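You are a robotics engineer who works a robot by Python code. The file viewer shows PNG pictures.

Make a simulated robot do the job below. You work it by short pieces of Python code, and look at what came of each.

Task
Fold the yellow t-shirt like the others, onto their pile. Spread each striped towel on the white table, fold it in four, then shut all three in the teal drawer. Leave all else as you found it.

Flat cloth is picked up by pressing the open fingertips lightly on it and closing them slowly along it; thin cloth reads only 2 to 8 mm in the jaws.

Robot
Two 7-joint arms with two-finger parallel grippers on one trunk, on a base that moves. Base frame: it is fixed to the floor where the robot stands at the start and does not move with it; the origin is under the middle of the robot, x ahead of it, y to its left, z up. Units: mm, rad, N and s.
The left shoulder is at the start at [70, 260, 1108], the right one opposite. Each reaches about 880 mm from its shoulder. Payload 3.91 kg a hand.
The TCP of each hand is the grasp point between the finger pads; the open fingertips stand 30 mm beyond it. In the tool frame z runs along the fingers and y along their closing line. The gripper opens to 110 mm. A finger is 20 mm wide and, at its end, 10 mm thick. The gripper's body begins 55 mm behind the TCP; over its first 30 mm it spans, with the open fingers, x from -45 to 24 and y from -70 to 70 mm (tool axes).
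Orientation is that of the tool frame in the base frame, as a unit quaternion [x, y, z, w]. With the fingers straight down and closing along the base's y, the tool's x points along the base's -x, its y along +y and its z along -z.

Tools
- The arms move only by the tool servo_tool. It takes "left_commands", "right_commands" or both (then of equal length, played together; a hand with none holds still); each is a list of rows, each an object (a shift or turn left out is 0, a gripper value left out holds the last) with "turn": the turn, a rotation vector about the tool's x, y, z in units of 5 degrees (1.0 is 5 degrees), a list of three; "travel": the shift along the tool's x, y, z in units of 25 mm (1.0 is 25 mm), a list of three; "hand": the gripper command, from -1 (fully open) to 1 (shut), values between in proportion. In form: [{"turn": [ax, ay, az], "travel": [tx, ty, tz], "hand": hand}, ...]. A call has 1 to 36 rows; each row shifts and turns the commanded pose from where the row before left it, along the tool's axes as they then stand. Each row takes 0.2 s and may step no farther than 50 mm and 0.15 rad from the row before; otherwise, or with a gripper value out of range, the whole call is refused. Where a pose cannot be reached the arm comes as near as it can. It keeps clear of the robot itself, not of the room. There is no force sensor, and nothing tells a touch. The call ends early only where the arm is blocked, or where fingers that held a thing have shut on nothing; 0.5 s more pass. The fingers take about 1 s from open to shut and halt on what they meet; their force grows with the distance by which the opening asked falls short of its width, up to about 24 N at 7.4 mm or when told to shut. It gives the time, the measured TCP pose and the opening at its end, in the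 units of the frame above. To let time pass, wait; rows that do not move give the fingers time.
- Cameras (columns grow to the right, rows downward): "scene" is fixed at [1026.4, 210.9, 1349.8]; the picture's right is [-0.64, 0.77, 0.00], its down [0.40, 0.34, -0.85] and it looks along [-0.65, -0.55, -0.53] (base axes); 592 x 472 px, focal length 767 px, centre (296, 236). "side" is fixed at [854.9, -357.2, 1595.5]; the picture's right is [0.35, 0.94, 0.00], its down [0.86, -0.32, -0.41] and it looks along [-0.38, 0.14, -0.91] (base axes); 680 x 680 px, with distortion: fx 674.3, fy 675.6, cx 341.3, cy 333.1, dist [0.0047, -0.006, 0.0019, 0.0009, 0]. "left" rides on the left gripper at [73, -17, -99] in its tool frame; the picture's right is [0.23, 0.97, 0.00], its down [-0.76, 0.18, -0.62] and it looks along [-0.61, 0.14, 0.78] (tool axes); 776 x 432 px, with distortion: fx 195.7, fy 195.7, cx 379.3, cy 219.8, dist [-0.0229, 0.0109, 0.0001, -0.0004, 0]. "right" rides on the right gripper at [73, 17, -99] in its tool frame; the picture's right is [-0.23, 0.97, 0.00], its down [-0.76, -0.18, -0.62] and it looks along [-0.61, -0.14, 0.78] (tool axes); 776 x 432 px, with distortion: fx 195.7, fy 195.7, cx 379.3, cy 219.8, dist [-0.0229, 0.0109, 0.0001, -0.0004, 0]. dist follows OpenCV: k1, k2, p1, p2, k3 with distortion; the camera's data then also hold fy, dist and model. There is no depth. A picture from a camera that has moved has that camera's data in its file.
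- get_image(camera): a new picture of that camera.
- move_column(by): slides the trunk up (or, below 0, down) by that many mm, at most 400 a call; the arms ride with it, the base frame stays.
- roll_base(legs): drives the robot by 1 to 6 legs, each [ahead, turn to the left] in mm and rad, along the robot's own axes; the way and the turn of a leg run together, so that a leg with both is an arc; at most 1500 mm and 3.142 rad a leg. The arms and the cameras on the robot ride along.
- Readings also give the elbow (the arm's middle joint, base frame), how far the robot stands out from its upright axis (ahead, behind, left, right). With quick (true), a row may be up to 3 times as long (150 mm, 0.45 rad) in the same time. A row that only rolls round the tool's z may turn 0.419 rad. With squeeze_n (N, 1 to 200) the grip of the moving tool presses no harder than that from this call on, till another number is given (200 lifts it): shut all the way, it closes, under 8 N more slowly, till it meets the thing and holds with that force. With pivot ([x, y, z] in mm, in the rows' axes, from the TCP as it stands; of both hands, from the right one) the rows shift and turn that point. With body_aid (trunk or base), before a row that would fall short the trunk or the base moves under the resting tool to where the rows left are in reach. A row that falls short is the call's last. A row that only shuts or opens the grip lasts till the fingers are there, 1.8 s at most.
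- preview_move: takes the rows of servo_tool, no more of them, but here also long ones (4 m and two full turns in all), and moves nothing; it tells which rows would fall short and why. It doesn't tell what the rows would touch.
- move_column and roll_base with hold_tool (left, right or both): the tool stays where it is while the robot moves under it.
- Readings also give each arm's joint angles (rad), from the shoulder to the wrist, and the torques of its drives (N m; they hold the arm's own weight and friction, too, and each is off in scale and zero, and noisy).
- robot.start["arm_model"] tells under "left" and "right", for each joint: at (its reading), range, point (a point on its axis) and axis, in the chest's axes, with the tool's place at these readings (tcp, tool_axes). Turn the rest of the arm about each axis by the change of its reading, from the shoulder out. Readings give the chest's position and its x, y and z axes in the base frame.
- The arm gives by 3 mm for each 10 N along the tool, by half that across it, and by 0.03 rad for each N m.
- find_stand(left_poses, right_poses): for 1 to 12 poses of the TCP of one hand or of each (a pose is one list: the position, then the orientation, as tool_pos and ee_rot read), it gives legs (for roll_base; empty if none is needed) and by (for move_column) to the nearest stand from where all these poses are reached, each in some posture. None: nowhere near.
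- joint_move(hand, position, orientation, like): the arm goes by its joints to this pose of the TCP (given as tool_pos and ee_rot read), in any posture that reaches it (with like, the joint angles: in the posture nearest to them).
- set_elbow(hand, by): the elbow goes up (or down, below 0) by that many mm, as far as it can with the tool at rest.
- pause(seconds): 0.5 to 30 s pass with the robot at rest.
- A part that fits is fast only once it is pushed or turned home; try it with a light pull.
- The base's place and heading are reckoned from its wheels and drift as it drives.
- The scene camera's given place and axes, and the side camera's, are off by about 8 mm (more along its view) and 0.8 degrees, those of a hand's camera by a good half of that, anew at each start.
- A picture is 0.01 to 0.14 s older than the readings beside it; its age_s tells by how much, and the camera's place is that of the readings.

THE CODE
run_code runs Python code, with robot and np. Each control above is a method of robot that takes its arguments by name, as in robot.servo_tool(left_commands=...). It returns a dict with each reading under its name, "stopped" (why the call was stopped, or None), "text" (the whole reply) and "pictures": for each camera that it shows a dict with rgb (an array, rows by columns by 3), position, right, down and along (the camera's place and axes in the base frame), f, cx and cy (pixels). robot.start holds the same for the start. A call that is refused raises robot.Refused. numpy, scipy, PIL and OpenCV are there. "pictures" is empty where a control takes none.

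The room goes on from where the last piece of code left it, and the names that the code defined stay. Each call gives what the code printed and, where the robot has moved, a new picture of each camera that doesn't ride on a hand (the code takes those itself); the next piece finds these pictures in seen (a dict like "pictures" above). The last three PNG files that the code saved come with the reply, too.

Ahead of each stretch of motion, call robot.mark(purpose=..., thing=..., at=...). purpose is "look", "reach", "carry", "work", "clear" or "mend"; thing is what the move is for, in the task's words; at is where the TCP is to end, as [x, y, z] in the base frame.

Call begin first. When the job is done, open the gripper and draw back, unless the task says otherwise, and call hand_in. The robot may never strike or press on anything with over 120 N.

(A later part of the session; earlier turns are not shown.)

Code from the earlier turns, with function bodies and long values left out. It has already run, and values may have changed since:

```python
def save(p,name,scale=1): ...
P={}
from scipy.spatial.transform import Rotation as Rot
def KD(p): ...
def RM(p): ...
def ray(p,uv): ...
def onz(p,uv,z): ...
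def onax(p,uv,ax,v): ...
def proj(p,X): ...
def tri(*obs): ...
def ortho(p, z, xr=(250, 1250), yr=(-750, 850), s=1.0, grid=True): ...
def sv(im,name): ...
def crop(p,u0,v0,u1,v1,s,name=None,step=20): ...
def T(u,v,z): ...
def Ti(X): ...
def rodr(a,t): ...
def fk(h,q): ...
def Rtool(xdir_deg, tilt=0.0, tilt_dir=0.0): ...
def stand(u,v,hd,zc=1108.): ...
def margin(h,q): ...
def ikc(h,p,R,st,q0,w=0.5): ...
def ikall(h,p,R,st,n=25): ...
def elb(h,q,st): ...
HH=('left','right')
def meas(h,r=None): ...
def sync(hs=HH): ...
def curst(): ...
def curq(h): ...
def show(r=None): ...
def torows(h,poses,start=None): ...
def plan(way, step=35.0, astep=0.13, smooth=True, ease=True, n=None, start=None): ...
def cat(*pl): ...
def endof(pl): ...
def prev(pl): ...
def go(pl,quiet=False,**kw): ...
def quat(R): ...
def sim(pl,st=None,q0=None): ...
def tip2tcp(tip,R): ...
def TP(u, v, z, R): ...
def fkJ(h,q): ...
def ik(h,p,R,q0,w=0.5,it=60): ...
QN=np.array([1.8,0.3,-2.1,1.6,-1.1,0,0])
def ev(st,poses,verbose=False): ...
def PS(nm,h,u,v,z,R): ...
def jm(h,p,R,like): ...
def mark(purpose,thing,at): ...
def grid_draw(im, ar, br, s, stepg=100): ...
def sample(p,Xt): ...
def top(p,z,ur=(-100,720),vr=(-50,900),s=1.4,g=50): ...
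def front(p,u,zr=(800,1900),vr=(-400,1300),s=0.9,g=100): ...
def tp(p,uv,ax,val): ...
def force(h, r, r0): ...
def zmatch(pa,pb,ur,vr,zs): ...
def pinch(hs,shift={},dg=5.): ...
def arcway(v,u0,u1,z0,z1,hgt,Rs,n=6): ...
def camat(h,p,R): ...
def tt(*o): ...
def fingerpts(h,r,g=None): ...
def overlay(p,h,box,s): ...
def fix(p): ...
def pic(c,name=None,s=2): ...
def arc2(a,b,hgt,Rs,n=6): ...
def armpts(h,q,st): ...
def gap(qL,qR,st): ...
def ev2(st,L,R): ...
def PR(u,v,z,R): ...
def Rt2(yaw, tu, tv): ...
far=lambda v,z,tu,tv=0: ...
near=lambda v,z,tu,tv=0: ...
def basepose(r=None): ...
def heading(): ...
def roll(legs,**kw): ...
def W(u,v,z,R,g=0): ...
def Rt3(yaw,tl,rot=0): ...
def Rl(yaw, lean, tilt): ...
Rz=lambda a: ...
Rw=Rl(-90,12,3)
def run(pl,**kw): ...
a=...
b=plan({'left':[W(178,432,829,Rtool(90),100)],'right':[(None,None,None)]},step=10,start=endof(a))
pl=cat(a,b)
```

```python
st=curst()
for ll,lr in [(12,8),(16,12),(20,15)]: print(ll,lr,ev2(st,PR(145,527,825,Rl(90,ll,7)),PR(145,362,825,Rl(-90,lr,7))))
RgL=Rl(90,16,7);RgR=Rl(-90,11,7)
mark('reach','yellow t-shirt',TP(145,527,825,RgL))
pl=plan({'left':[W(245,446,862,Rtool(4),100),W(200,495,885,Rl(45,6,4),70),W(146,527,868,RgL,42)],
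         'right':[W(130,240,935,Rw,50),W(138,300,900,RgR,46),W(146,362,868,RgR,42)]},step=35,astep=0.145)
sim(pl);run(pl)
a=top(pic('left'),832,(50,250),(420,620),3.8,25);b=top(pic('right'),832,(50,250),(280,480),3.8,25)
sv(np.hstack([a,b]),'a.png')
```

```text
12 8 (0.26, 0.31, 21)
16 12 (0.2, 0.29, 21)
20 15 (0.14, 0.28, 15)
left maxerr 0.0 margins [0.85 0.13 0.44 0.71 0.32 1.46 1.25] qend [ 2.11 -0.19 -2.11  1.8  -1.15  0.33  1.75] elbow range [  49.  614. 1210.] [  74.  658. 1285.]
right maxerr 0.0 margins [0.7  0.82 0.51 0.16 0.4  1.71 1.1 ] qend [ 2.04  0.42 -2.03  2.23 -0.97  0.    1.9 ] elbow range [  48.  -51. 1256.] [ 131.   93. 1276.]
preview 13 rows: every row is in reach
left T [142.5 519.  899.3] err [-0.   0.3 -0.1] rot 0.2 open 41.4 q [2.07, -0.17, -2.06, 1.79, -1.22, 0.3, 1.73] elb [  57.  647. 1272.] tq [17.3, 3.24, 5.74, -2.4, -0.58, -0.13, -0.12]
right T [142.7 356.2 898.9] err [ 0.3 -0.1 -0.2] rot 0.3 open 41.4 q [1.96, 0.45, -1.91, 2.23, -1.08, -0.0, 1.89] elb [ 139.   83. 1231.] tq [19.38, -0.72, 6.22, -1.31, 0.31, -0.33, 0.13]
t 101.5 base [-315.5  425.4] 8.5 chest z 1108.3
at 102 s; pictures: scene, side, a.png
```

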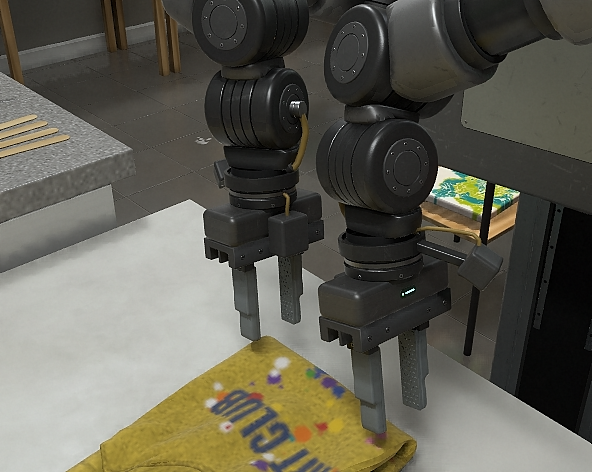

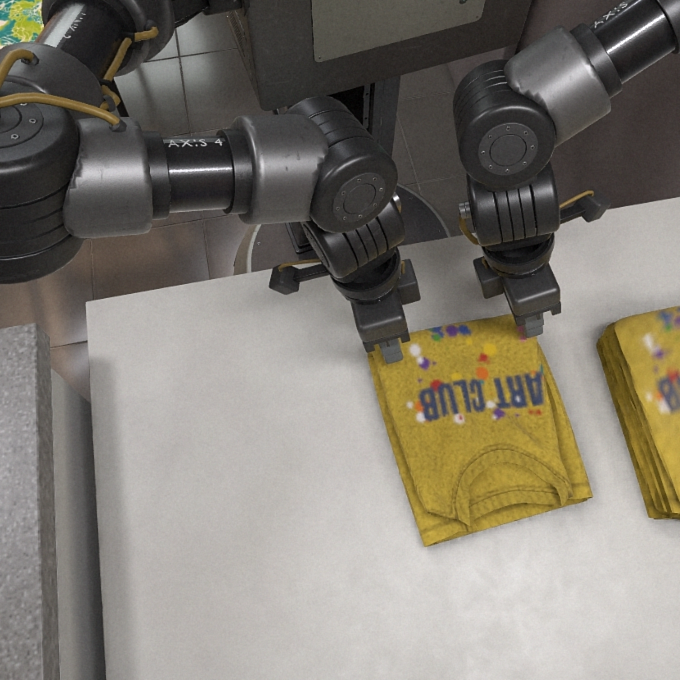

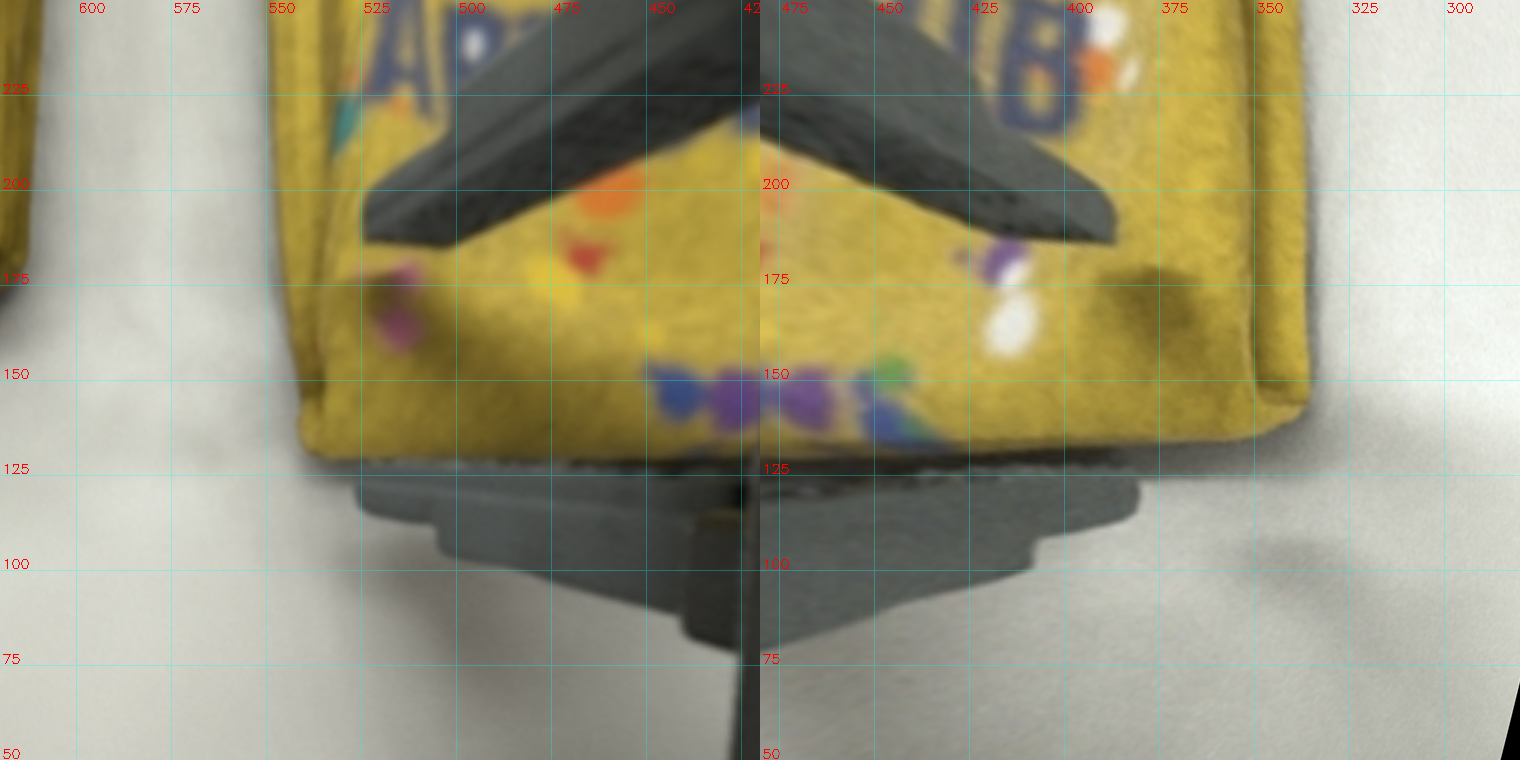

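```python
run(plan({'left':[W(146,523,840,RgL,42),W(146,523,823,RgL,42)],'right':[W(150,363,840,RgR,42),W(150,363,823,RgR,42)]},step=15))
mark('work','yellow t-shirt',TP(160,523,824,RgL))
go(pinch(HH,{'left':(14,0,1.5),'right':(14,0,1.5)},dg=4))
sv(np.vstack([crop(pic('left'),280,120,500,280,4),crop(pic('right'),280,120,500,280,4)]),'a.png')
crop(pic('scene'),0,200,592,472,2.6,'c.png')
sv(top(pic('side'),838,(0,480),(200,750),2.4),'b.png')
```

```text
preview 5 rows: every row is in reach
left T [142.4 514.6 855.9] err [-0.  -0.1  1.5] rot 0.1 open 41.4 q [1.98, -0.2, -2.1, 1.76, -1.21, 0.22, 1.75] elb [  70.  637. 1238.] tq [15.62, 0.33, 5.08, -1.02, -0.16, -0.19, -0.13]
right T [145.9 357.4 855.7] err [-0.5  0.2  1.6] rot 0.1 open 41.4 q [1.85, 0.44, -1.95, 2.2, -1.07, -0.11, 1.85] elb [ 151.   89. 1195.] tq [18.34, -1.34, 5.36, -0.3, 0.18, -0.15, 0.19]
t 103.0 base [-315.5  425.4] 8.5 chest z 1108.5
left T [153.4 513.7 858.3] err [-1.7 -1.   2.6] rot 0.3 open 8.5 q [1.98, -0.21, -2.11, 1.72, -1.21, 0.23, 1.71] elb [  70.  636. 1238.] tq [16.04, 2.87, 4.5, -1.9, -0.43, -0.42, -0.17]
right T [157.2 357.3 857.4] err [-1.8 -0.   1.9] rot 0.3 open 7.6 q [1.85, 0.45, -1.95, 2.16, -1.07, -0.1, 1.8] elb [ 150.   87. 1195.] tq [18.38, -0.39, 5.07, -1.0, -0.17, -0.38, 0.02]
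t 105.0 base [-315.5  425.4] 8.5 chest z 1108.3
at 106 s; pictures: scene, side, a.png, c.png, b.png
```

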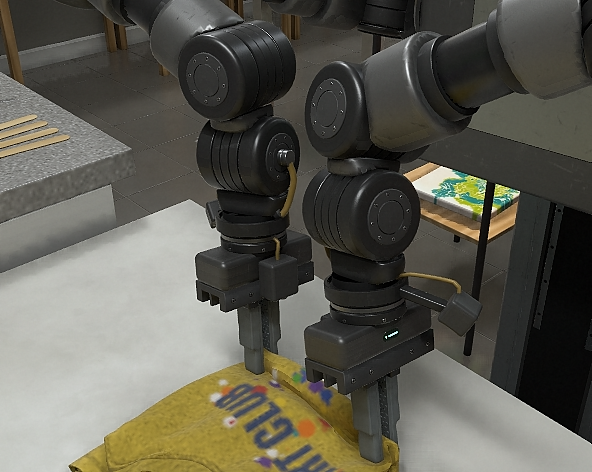

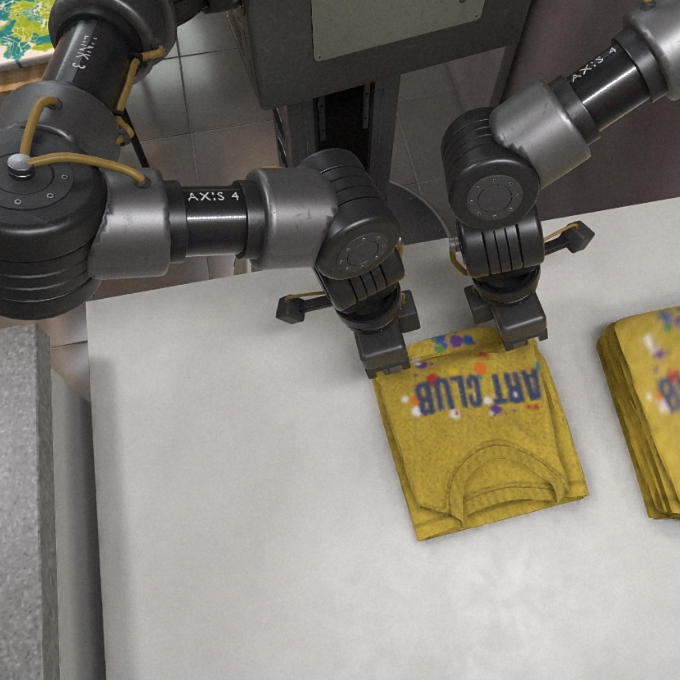

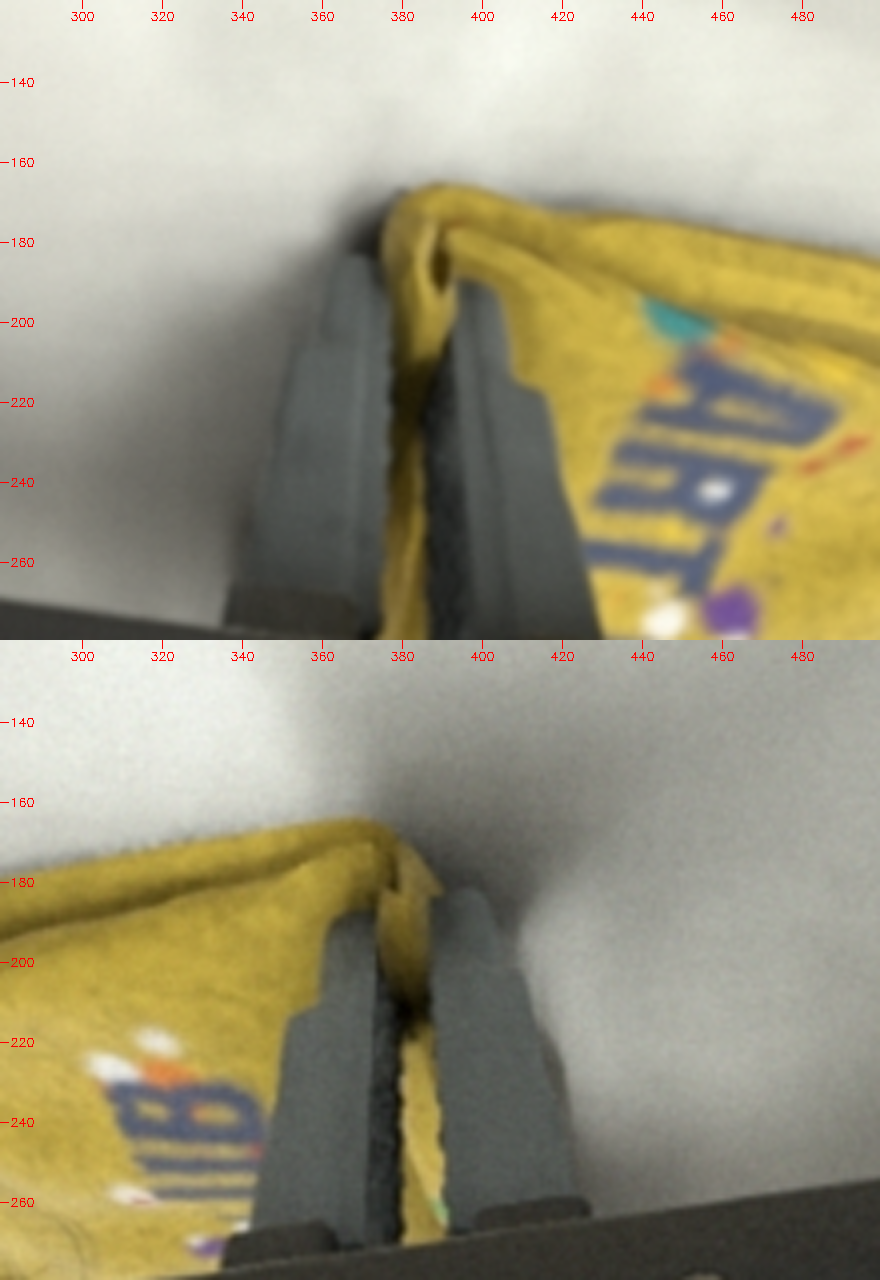

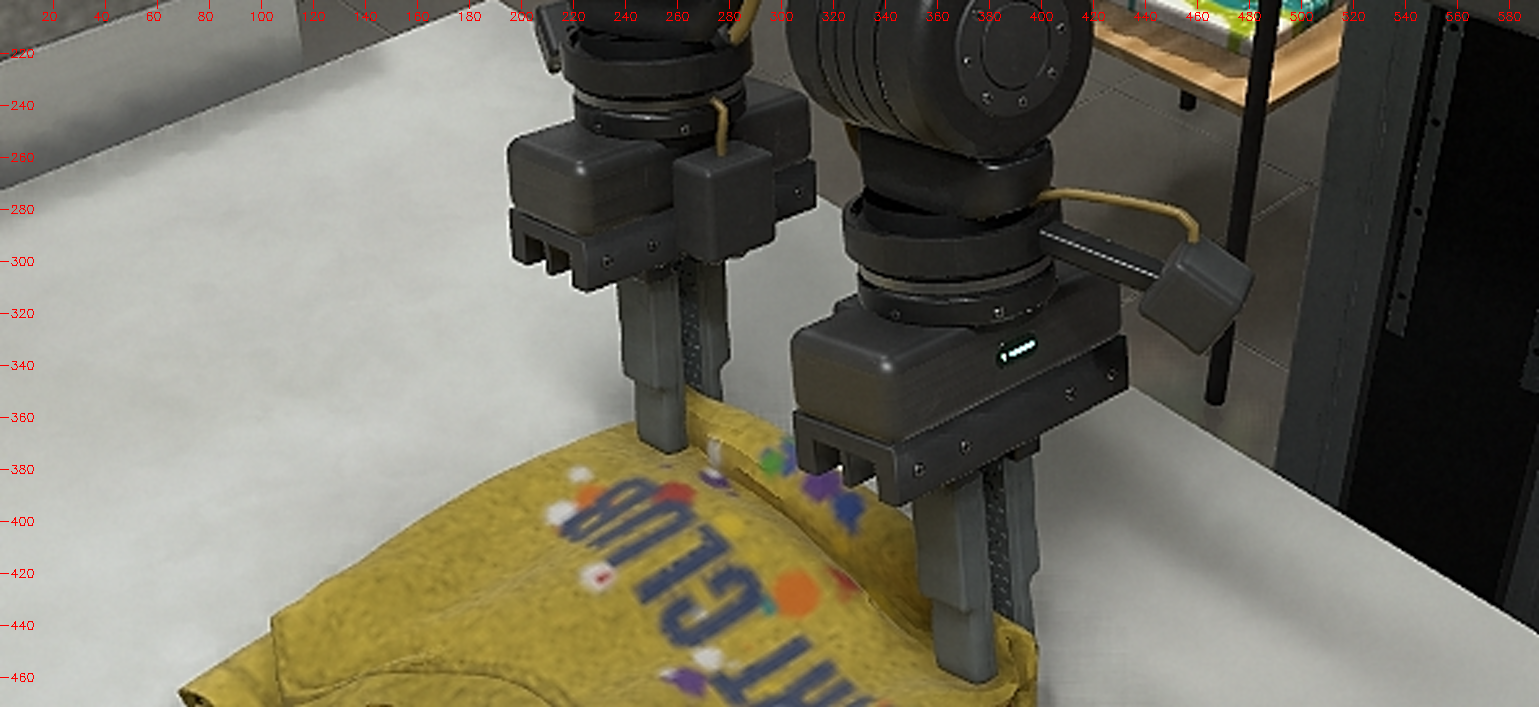

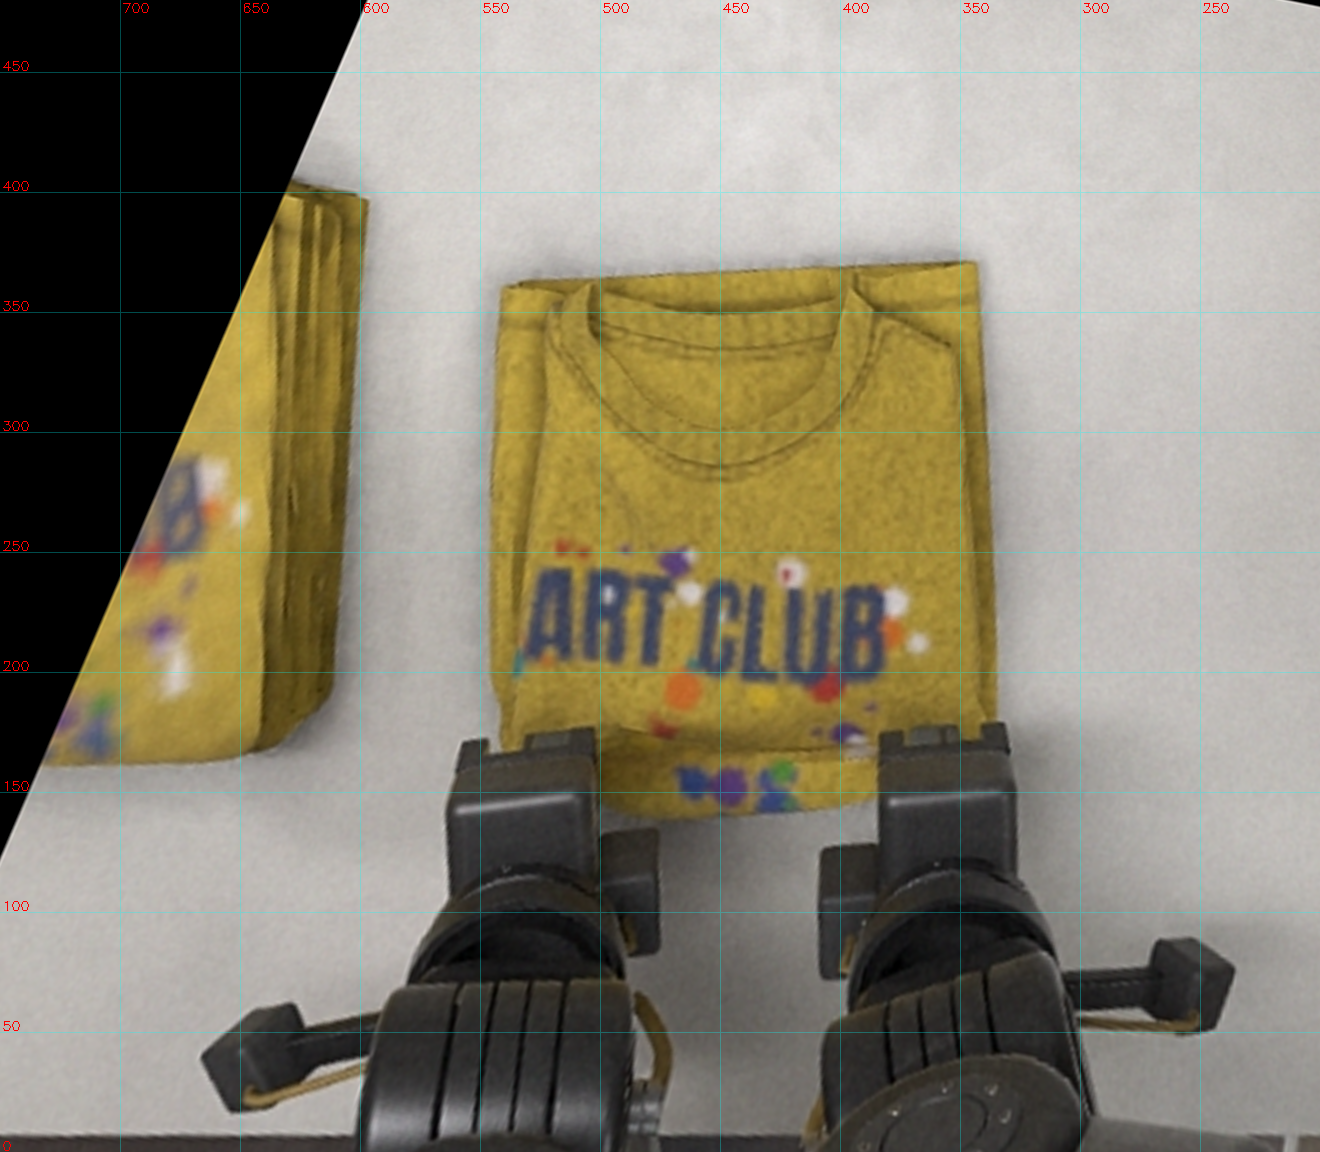

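```python
def two(u,z,dv,t,ll,lr,g=0): return (W(u,523+dv,z,Rl(90,ll,t),g),W(u+2,363+dv,z,Rl(-90,lr,t),g))
def both(L): return {'left':[x[0] for x in L],'right':[x[1] for x in L]}
mark('carry','yellow t-shirt',TP(202,792,893,Rl(90,26,28)))
pl=plan(both([two(185,890,0,10,16,11),two(265,1000,10,20,17,12),two(335,1085,60,30,20,15),two(385,1118,180,38,24,19),two(405,1112,269,42,26,20)]),step=30)
q=sim(pl);print(gap(q['left'],q['right'],curst()))
dn=plan(both([two(375,1078,269,40,26,20),two(300,1008,269,35,26,20),two(232,938,269,30,26,20),two(203,895,269,26,26,20)]),step=20,start=endof(pl))
q=sim(dn,q0=q);print(gap(q['left'],q['right'],curst()))
assert prev(cat(pl,dn))
go(pl)
sv(np.vstack([pic('left')['rgb'],pic('right')['rgb']]),'a.png')
```

```text
left maxerr 0.0 margins [0.62 0.16 0.26 0.8  0.24 1.55 1.3 ] qend [ 2.23  0.15 -2.26  1.15 -1.18 -0.    0.96] elbow range [   1.  616. 1253.] [  62.  766. 1349.]
right maxerr 0.0 margins [0.69 0.15 0.56 0.36 0.4  1.8  1.2 ] qend [ 2.12 -0.25 -1.98  0.8  -0.94  0.2   1.25] elbow range [  82.   81. 1206.] [ 146.  340. 1342.]
-5.425352558549335
left maxerr 0.0 margins [0.7  0.57 0.21 0.46 0.22 1.78 1.42] qend [ 2.15  0.3  -2.35  2.05 -1.24 -0.22  1.58] elbow range [  -2.  772. 1292.] [  19.  825. 1330.]
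right maxerr 0.0 margins [0.86 0.17 0.65 0.8  0.36 1.76 1.16] qend [ 1.88 -0.15 -1.81  1.62 -1.09 -0.24  1.84] elbow range [  87.  299. 1213.] [ 129.  335. 1283.]
-5.508279863782363
preview 36 rows: every row is in reach
left T [ 387.1  778.9 1135.7] err [0.1 0.  0.4] rot 0.4 open 7.4 q [2.23, 0.17, -2.24, 1.17, -1.2, -0.03, 0.96] elb [  18.  772. 1325.] tq [22.27, -1.42, 4.11, -4.56, 0.09, -0.96, -0.04]
right T [ 388.   621.5 1135. ] err [-0.1 -0.3 -0.5] rot 0.3 open 7.4 q [2.12, -0.25, -1.97, 0.8, -0.95, 0.19, 1.25] elb [  83.  340. 1287.] tq [24.74, 6.18, 3.38, -5.13, 0.83, -0.78, 0.0]
t 110.2 base [-315.5  425.4] 8.5 chest z 1109.3
at 111 s; pictures: scene, side, a.png
```

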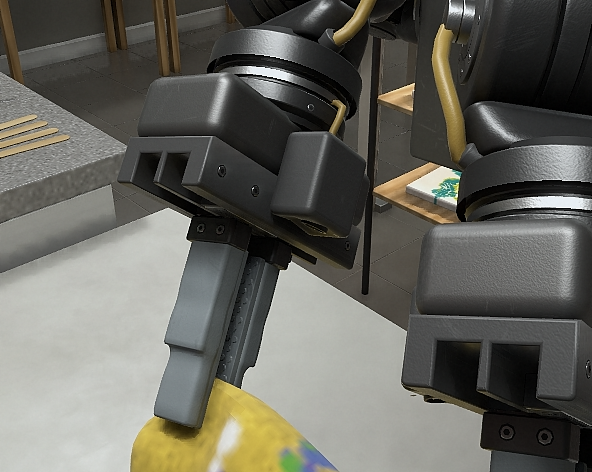

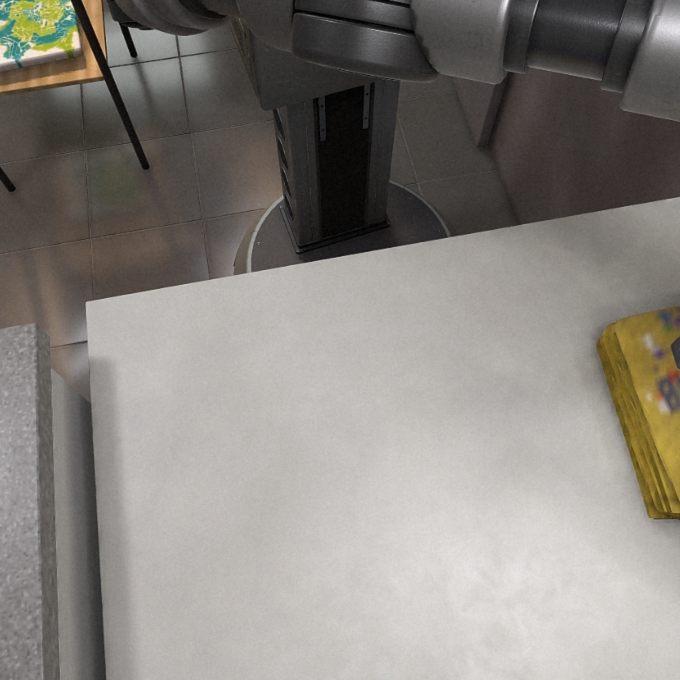

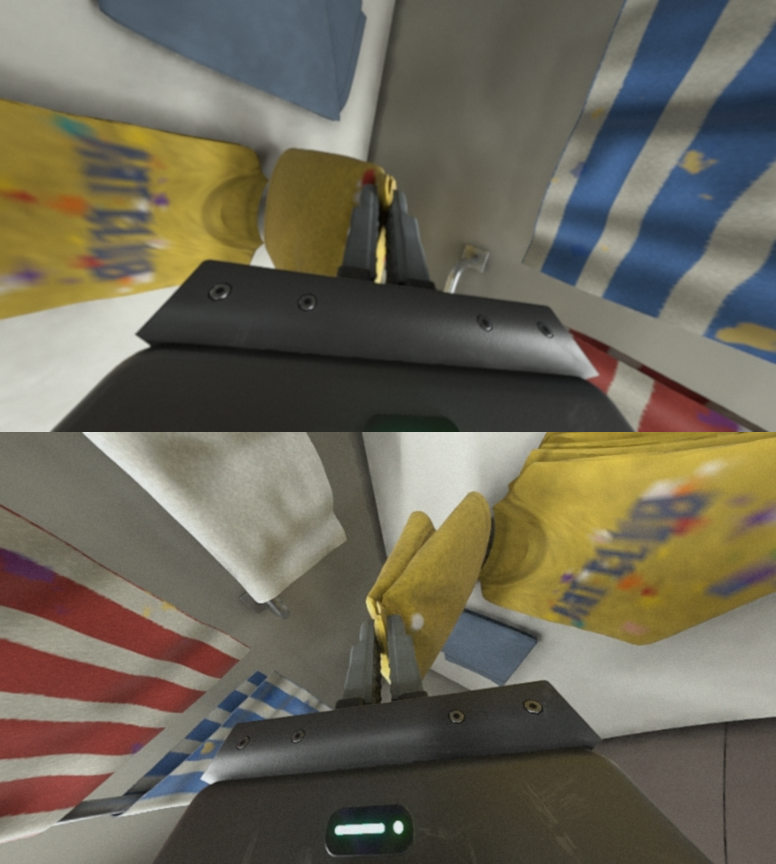

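```python
PLh,PRh=P['left'],P['right']
crop(PRh,340,30,560,260,4,'a.png');crop(PLh,200,110,420,290,4,'b.png')
for nm,uv,v in [('low half corner',(478,60),615),('low half 2',(489,68),615),('top half corner',(418,80),630),('top2',(432,88),630),('pile corner',(494,70),612)]:
    print(nm,tp(PRh,uv,1,v).round())
for nm,uv,v in [('low corner L',(275,150),808),('low mid',(263,200),720)]: print(nm,tp(PLh,uv,1,v).round())
for uv in [(258,150),(262,165),(255,250)]: print('pile far',tp(PLh,uv,2,872).round())
for uv in [(497,70),(483,165)]: print('pile far R',tp(PRh,uv,2,872).round())
```

```text
low half corner [411. 615. 948.]
low half 2 [395. 615. 961.]
top half corner [468. 630. 964.]
top2 [444. 630. 976.]
pile corner [388. 612. 970.]
low corner L [ 339.  808. 1095.]
low mid [434. 720. 801.]
pile far [398. 809. 872.]
pile far [405. 788. 872.]
pile far [404. 650. 872.]
pile far R [411. 657. 872.]
pile far R [394. 811. 872.]
at 111 s; pictures: a.png, b.png
```

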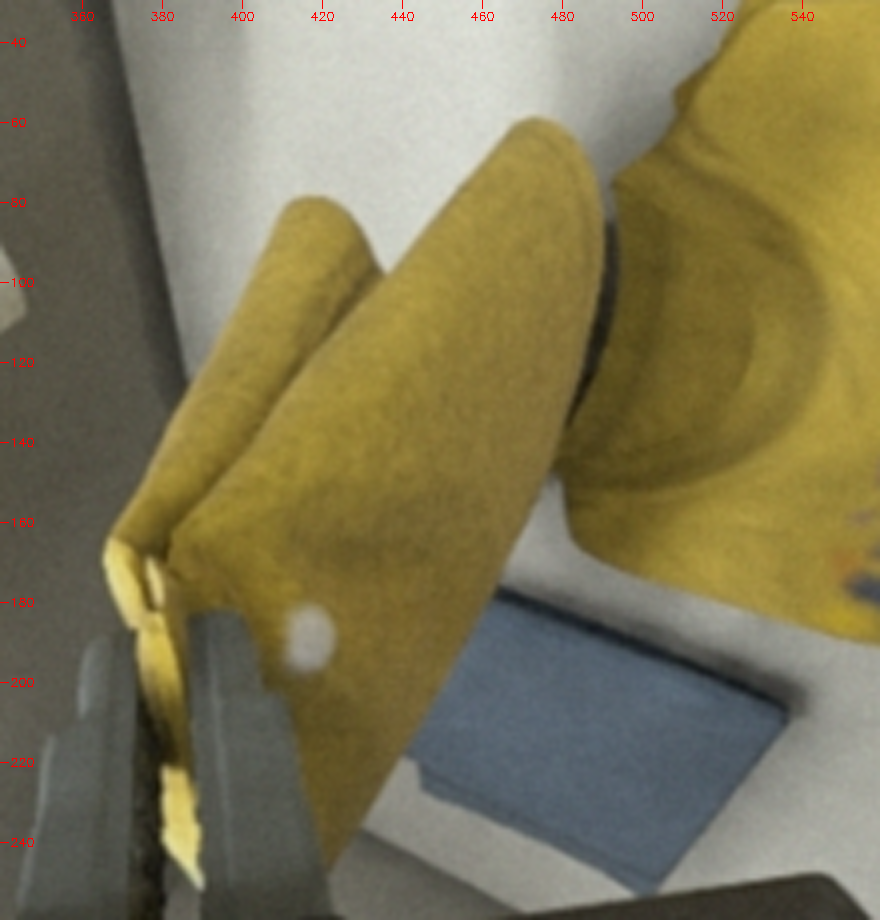

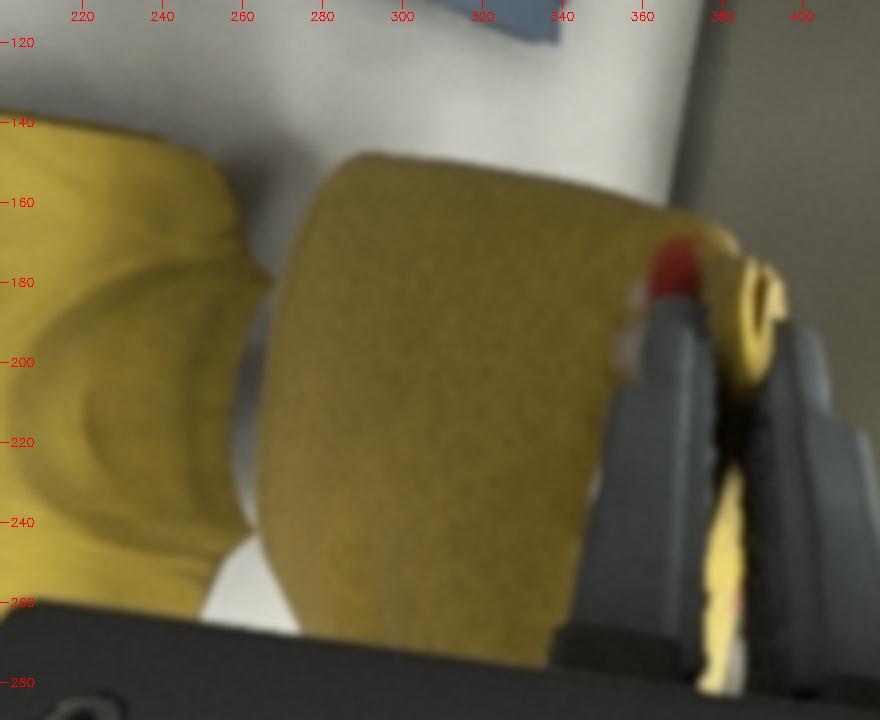

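```python
dn=plan(both([two(398,1084,269,41,26,20),two(376,1060,269,40,26,20),two(310,998,269,35,26,20)]),step=16)
run(dn)
crop(pic('right'),280,0,700,260,3.4,'a.png');crop(pic('left'),120,60,520,300,3.4,'b.png')
sv(top(pic('side'),885,(100,480),(500,800),3),'c.png')
```

```text
preview 11 rows: every row is in reach
left T [ 294.5  779.5 1023.6] err [-0.   0.7 -0.1] rot 0.4 open 7.4 q [2.19, 0.31, -2.21, 1.69, -1.29, -0.19, 1.28] elb [  11.  824. 1307.] tq [19.5, -2.51, 5.69, -4.05, -0.6, -0.75, -0.16]
right T [ 296.   621.6 1023.8] err [ 0.2 -0.1 -0.1] rot 0.3 open 7.1 q [2.03, -0.14, -1.86, 1.33, -1.01, -0.09, 1.57] elb [ 113.  302. 1265.] tq [22.44, 3.36, 5.78, -3.17, 0.5, -0.68, 0.01]
t 113.6 base [-315.5  425.4] 8.5 chest z 1109.1
at 114 s; pictures: scene, side, a.png, b.png, c.png
```

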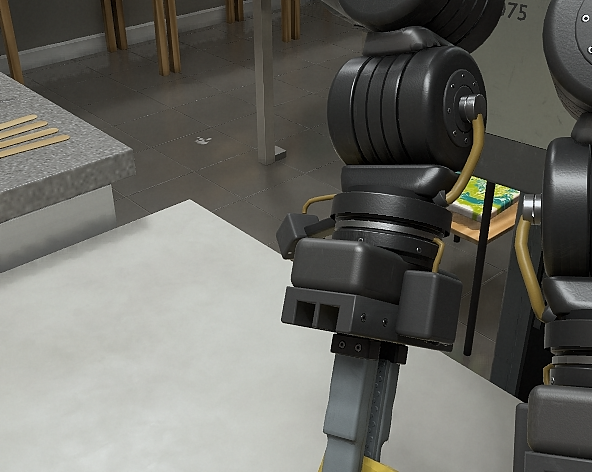

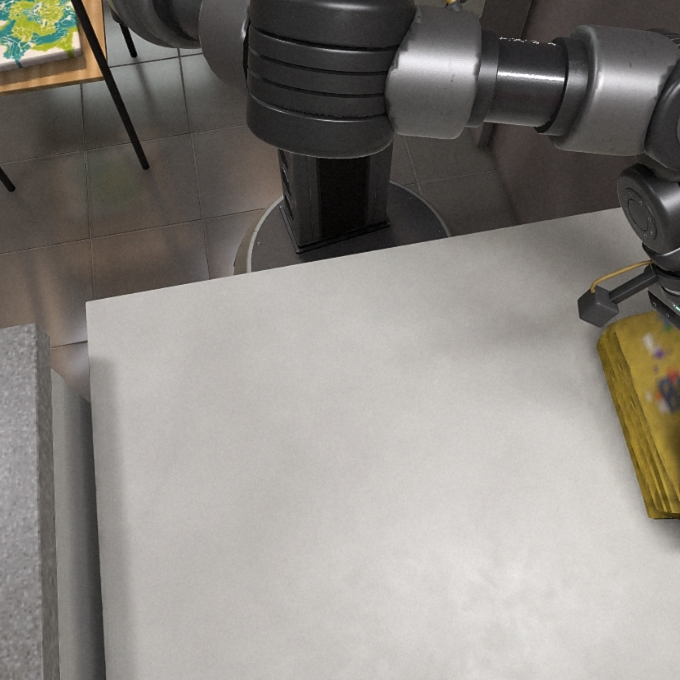

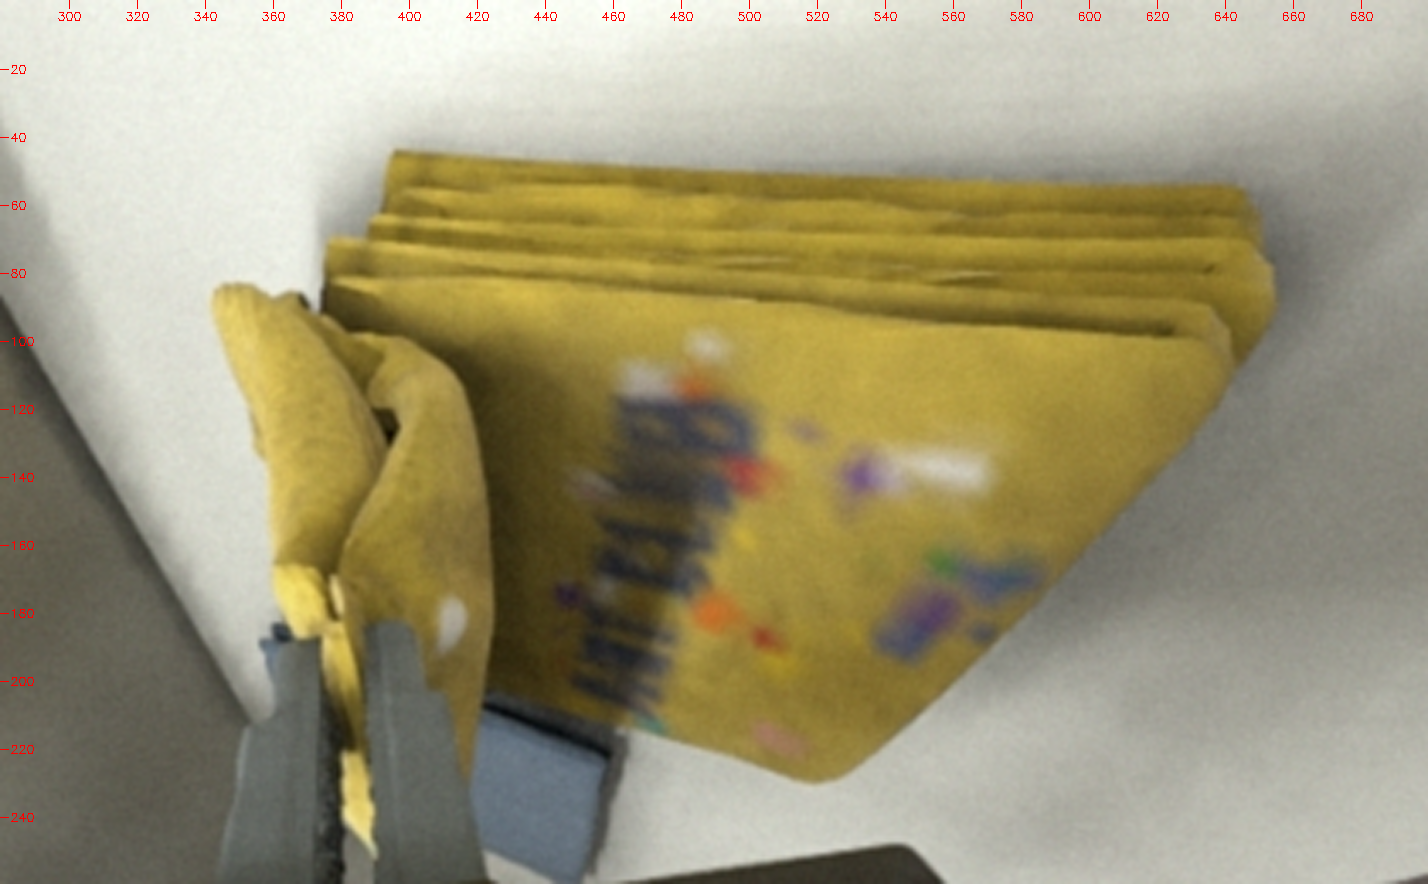

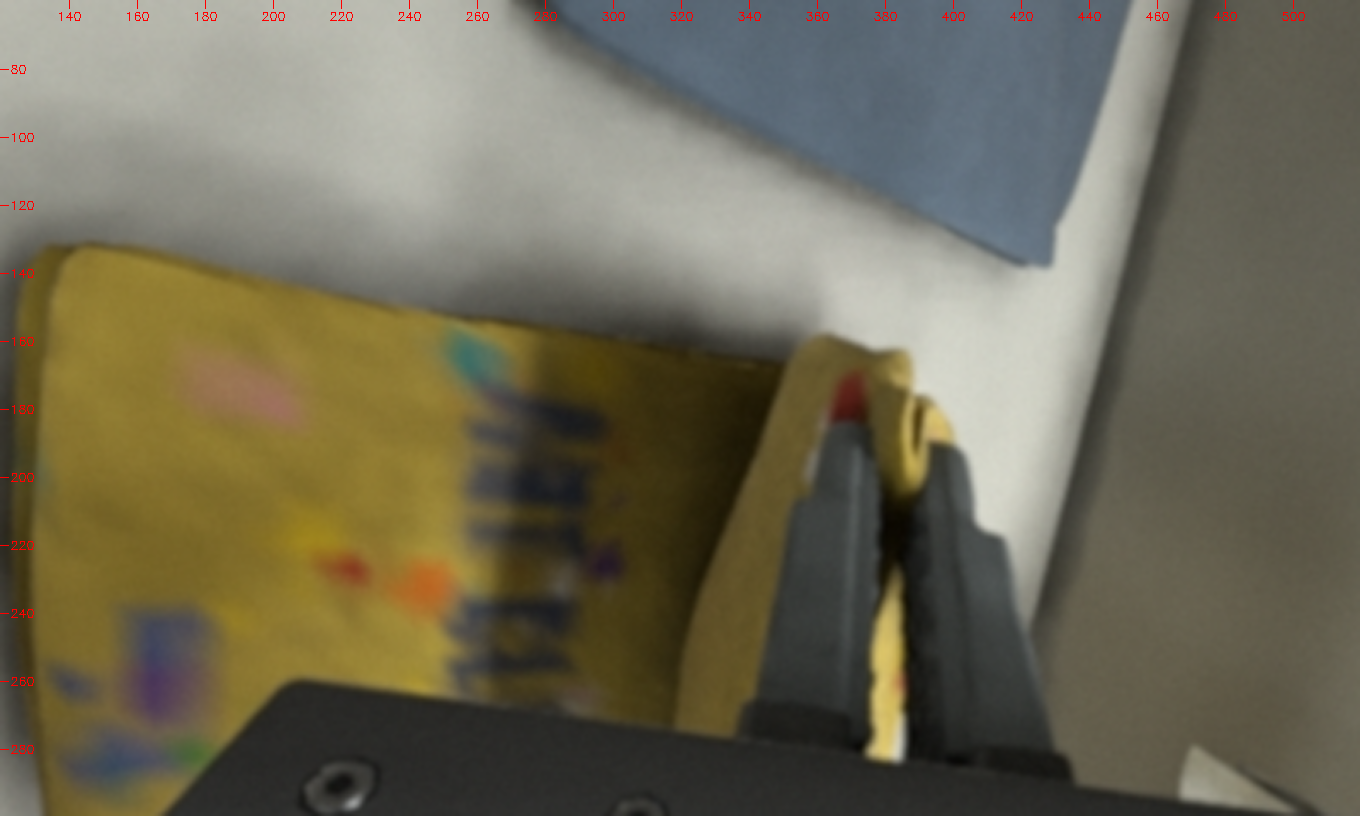

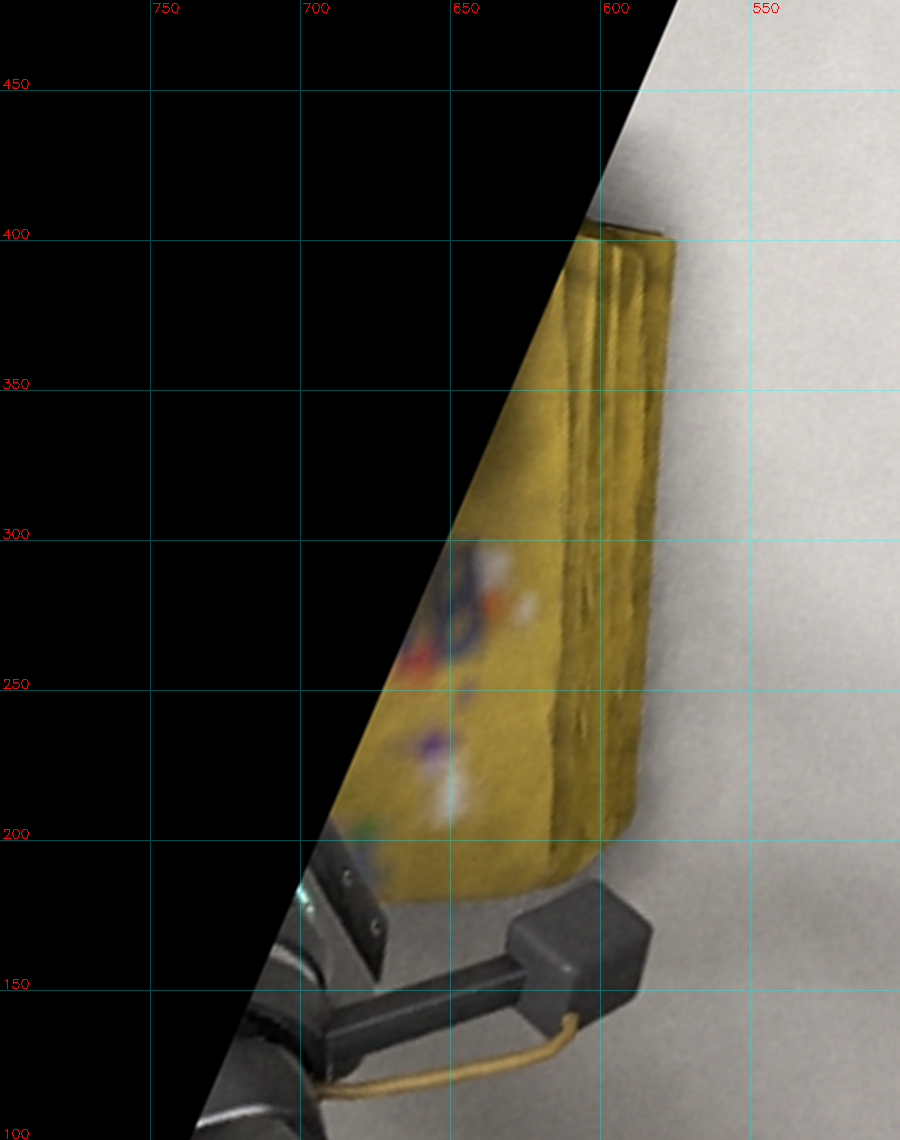

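```python
dn=plan(both([two(245,938,266,30,26,20),two(207,897,264,26,26,20),two(202,887,264,26,26,20)]),step=18)
q=sim(dn);run(dn)
crop(pic('right'),100,0,600,280,2.8,'a.png');crop(pic('left'),220,40,700,300,2.8,'b.png')
sv(top(pic('side'),885,(100,480),(500,800),3),'c.png')
```

```text
left maxerr 0.0 margins [0.74 0.68 0.21 0.45 0.22 1.77 1.39] qend [ 2.13  0.28 -2.35  2.06 -1.24 -0.24  1.61] elbow range [   8.  813. 1287.] [  26.  820. 1319.]
right maxerr 0.0 margins [0.95 0.26 0.72 0.87 0.39 1.74 1.15] qend [ 1.87 -0.14 -1.82  1.65 -1.08 -0.26  1.86] elbow range [ 115.  300. 1210.] [ 132.  308. 1262.]
preview 10 rows: every row is in reach
left T [190.7 773.7 917.9] err [ 0.5 -0.2  2.7] rot 0.6 open 7.8 q [2.12, 0.3, -2.31, 2.06, -1.29, -0.25, 1.61] elb [  26.  827. 1281.] tq [14.59, -2.87, 4.8, -0.61, -0.35, 0.39, -0.11]
right T [190.7 616.2 917. ] err [-1.  -0.5  1.6] rot 0.4 open 7.4 q [1.89, -0.15, -1.84, 1.66, -1.06, -0.26, 1.88] elb [ 129.  309. 1216.] tq [18.7, 2.31, 5.89, -1.29, 0.26, -0.03, 0.12]
t 116.2 base [-315.4  425.5] 8.5 chest z 1108.8
at 117 s; pictures: scene, side, a.png, b.png, c.png
```

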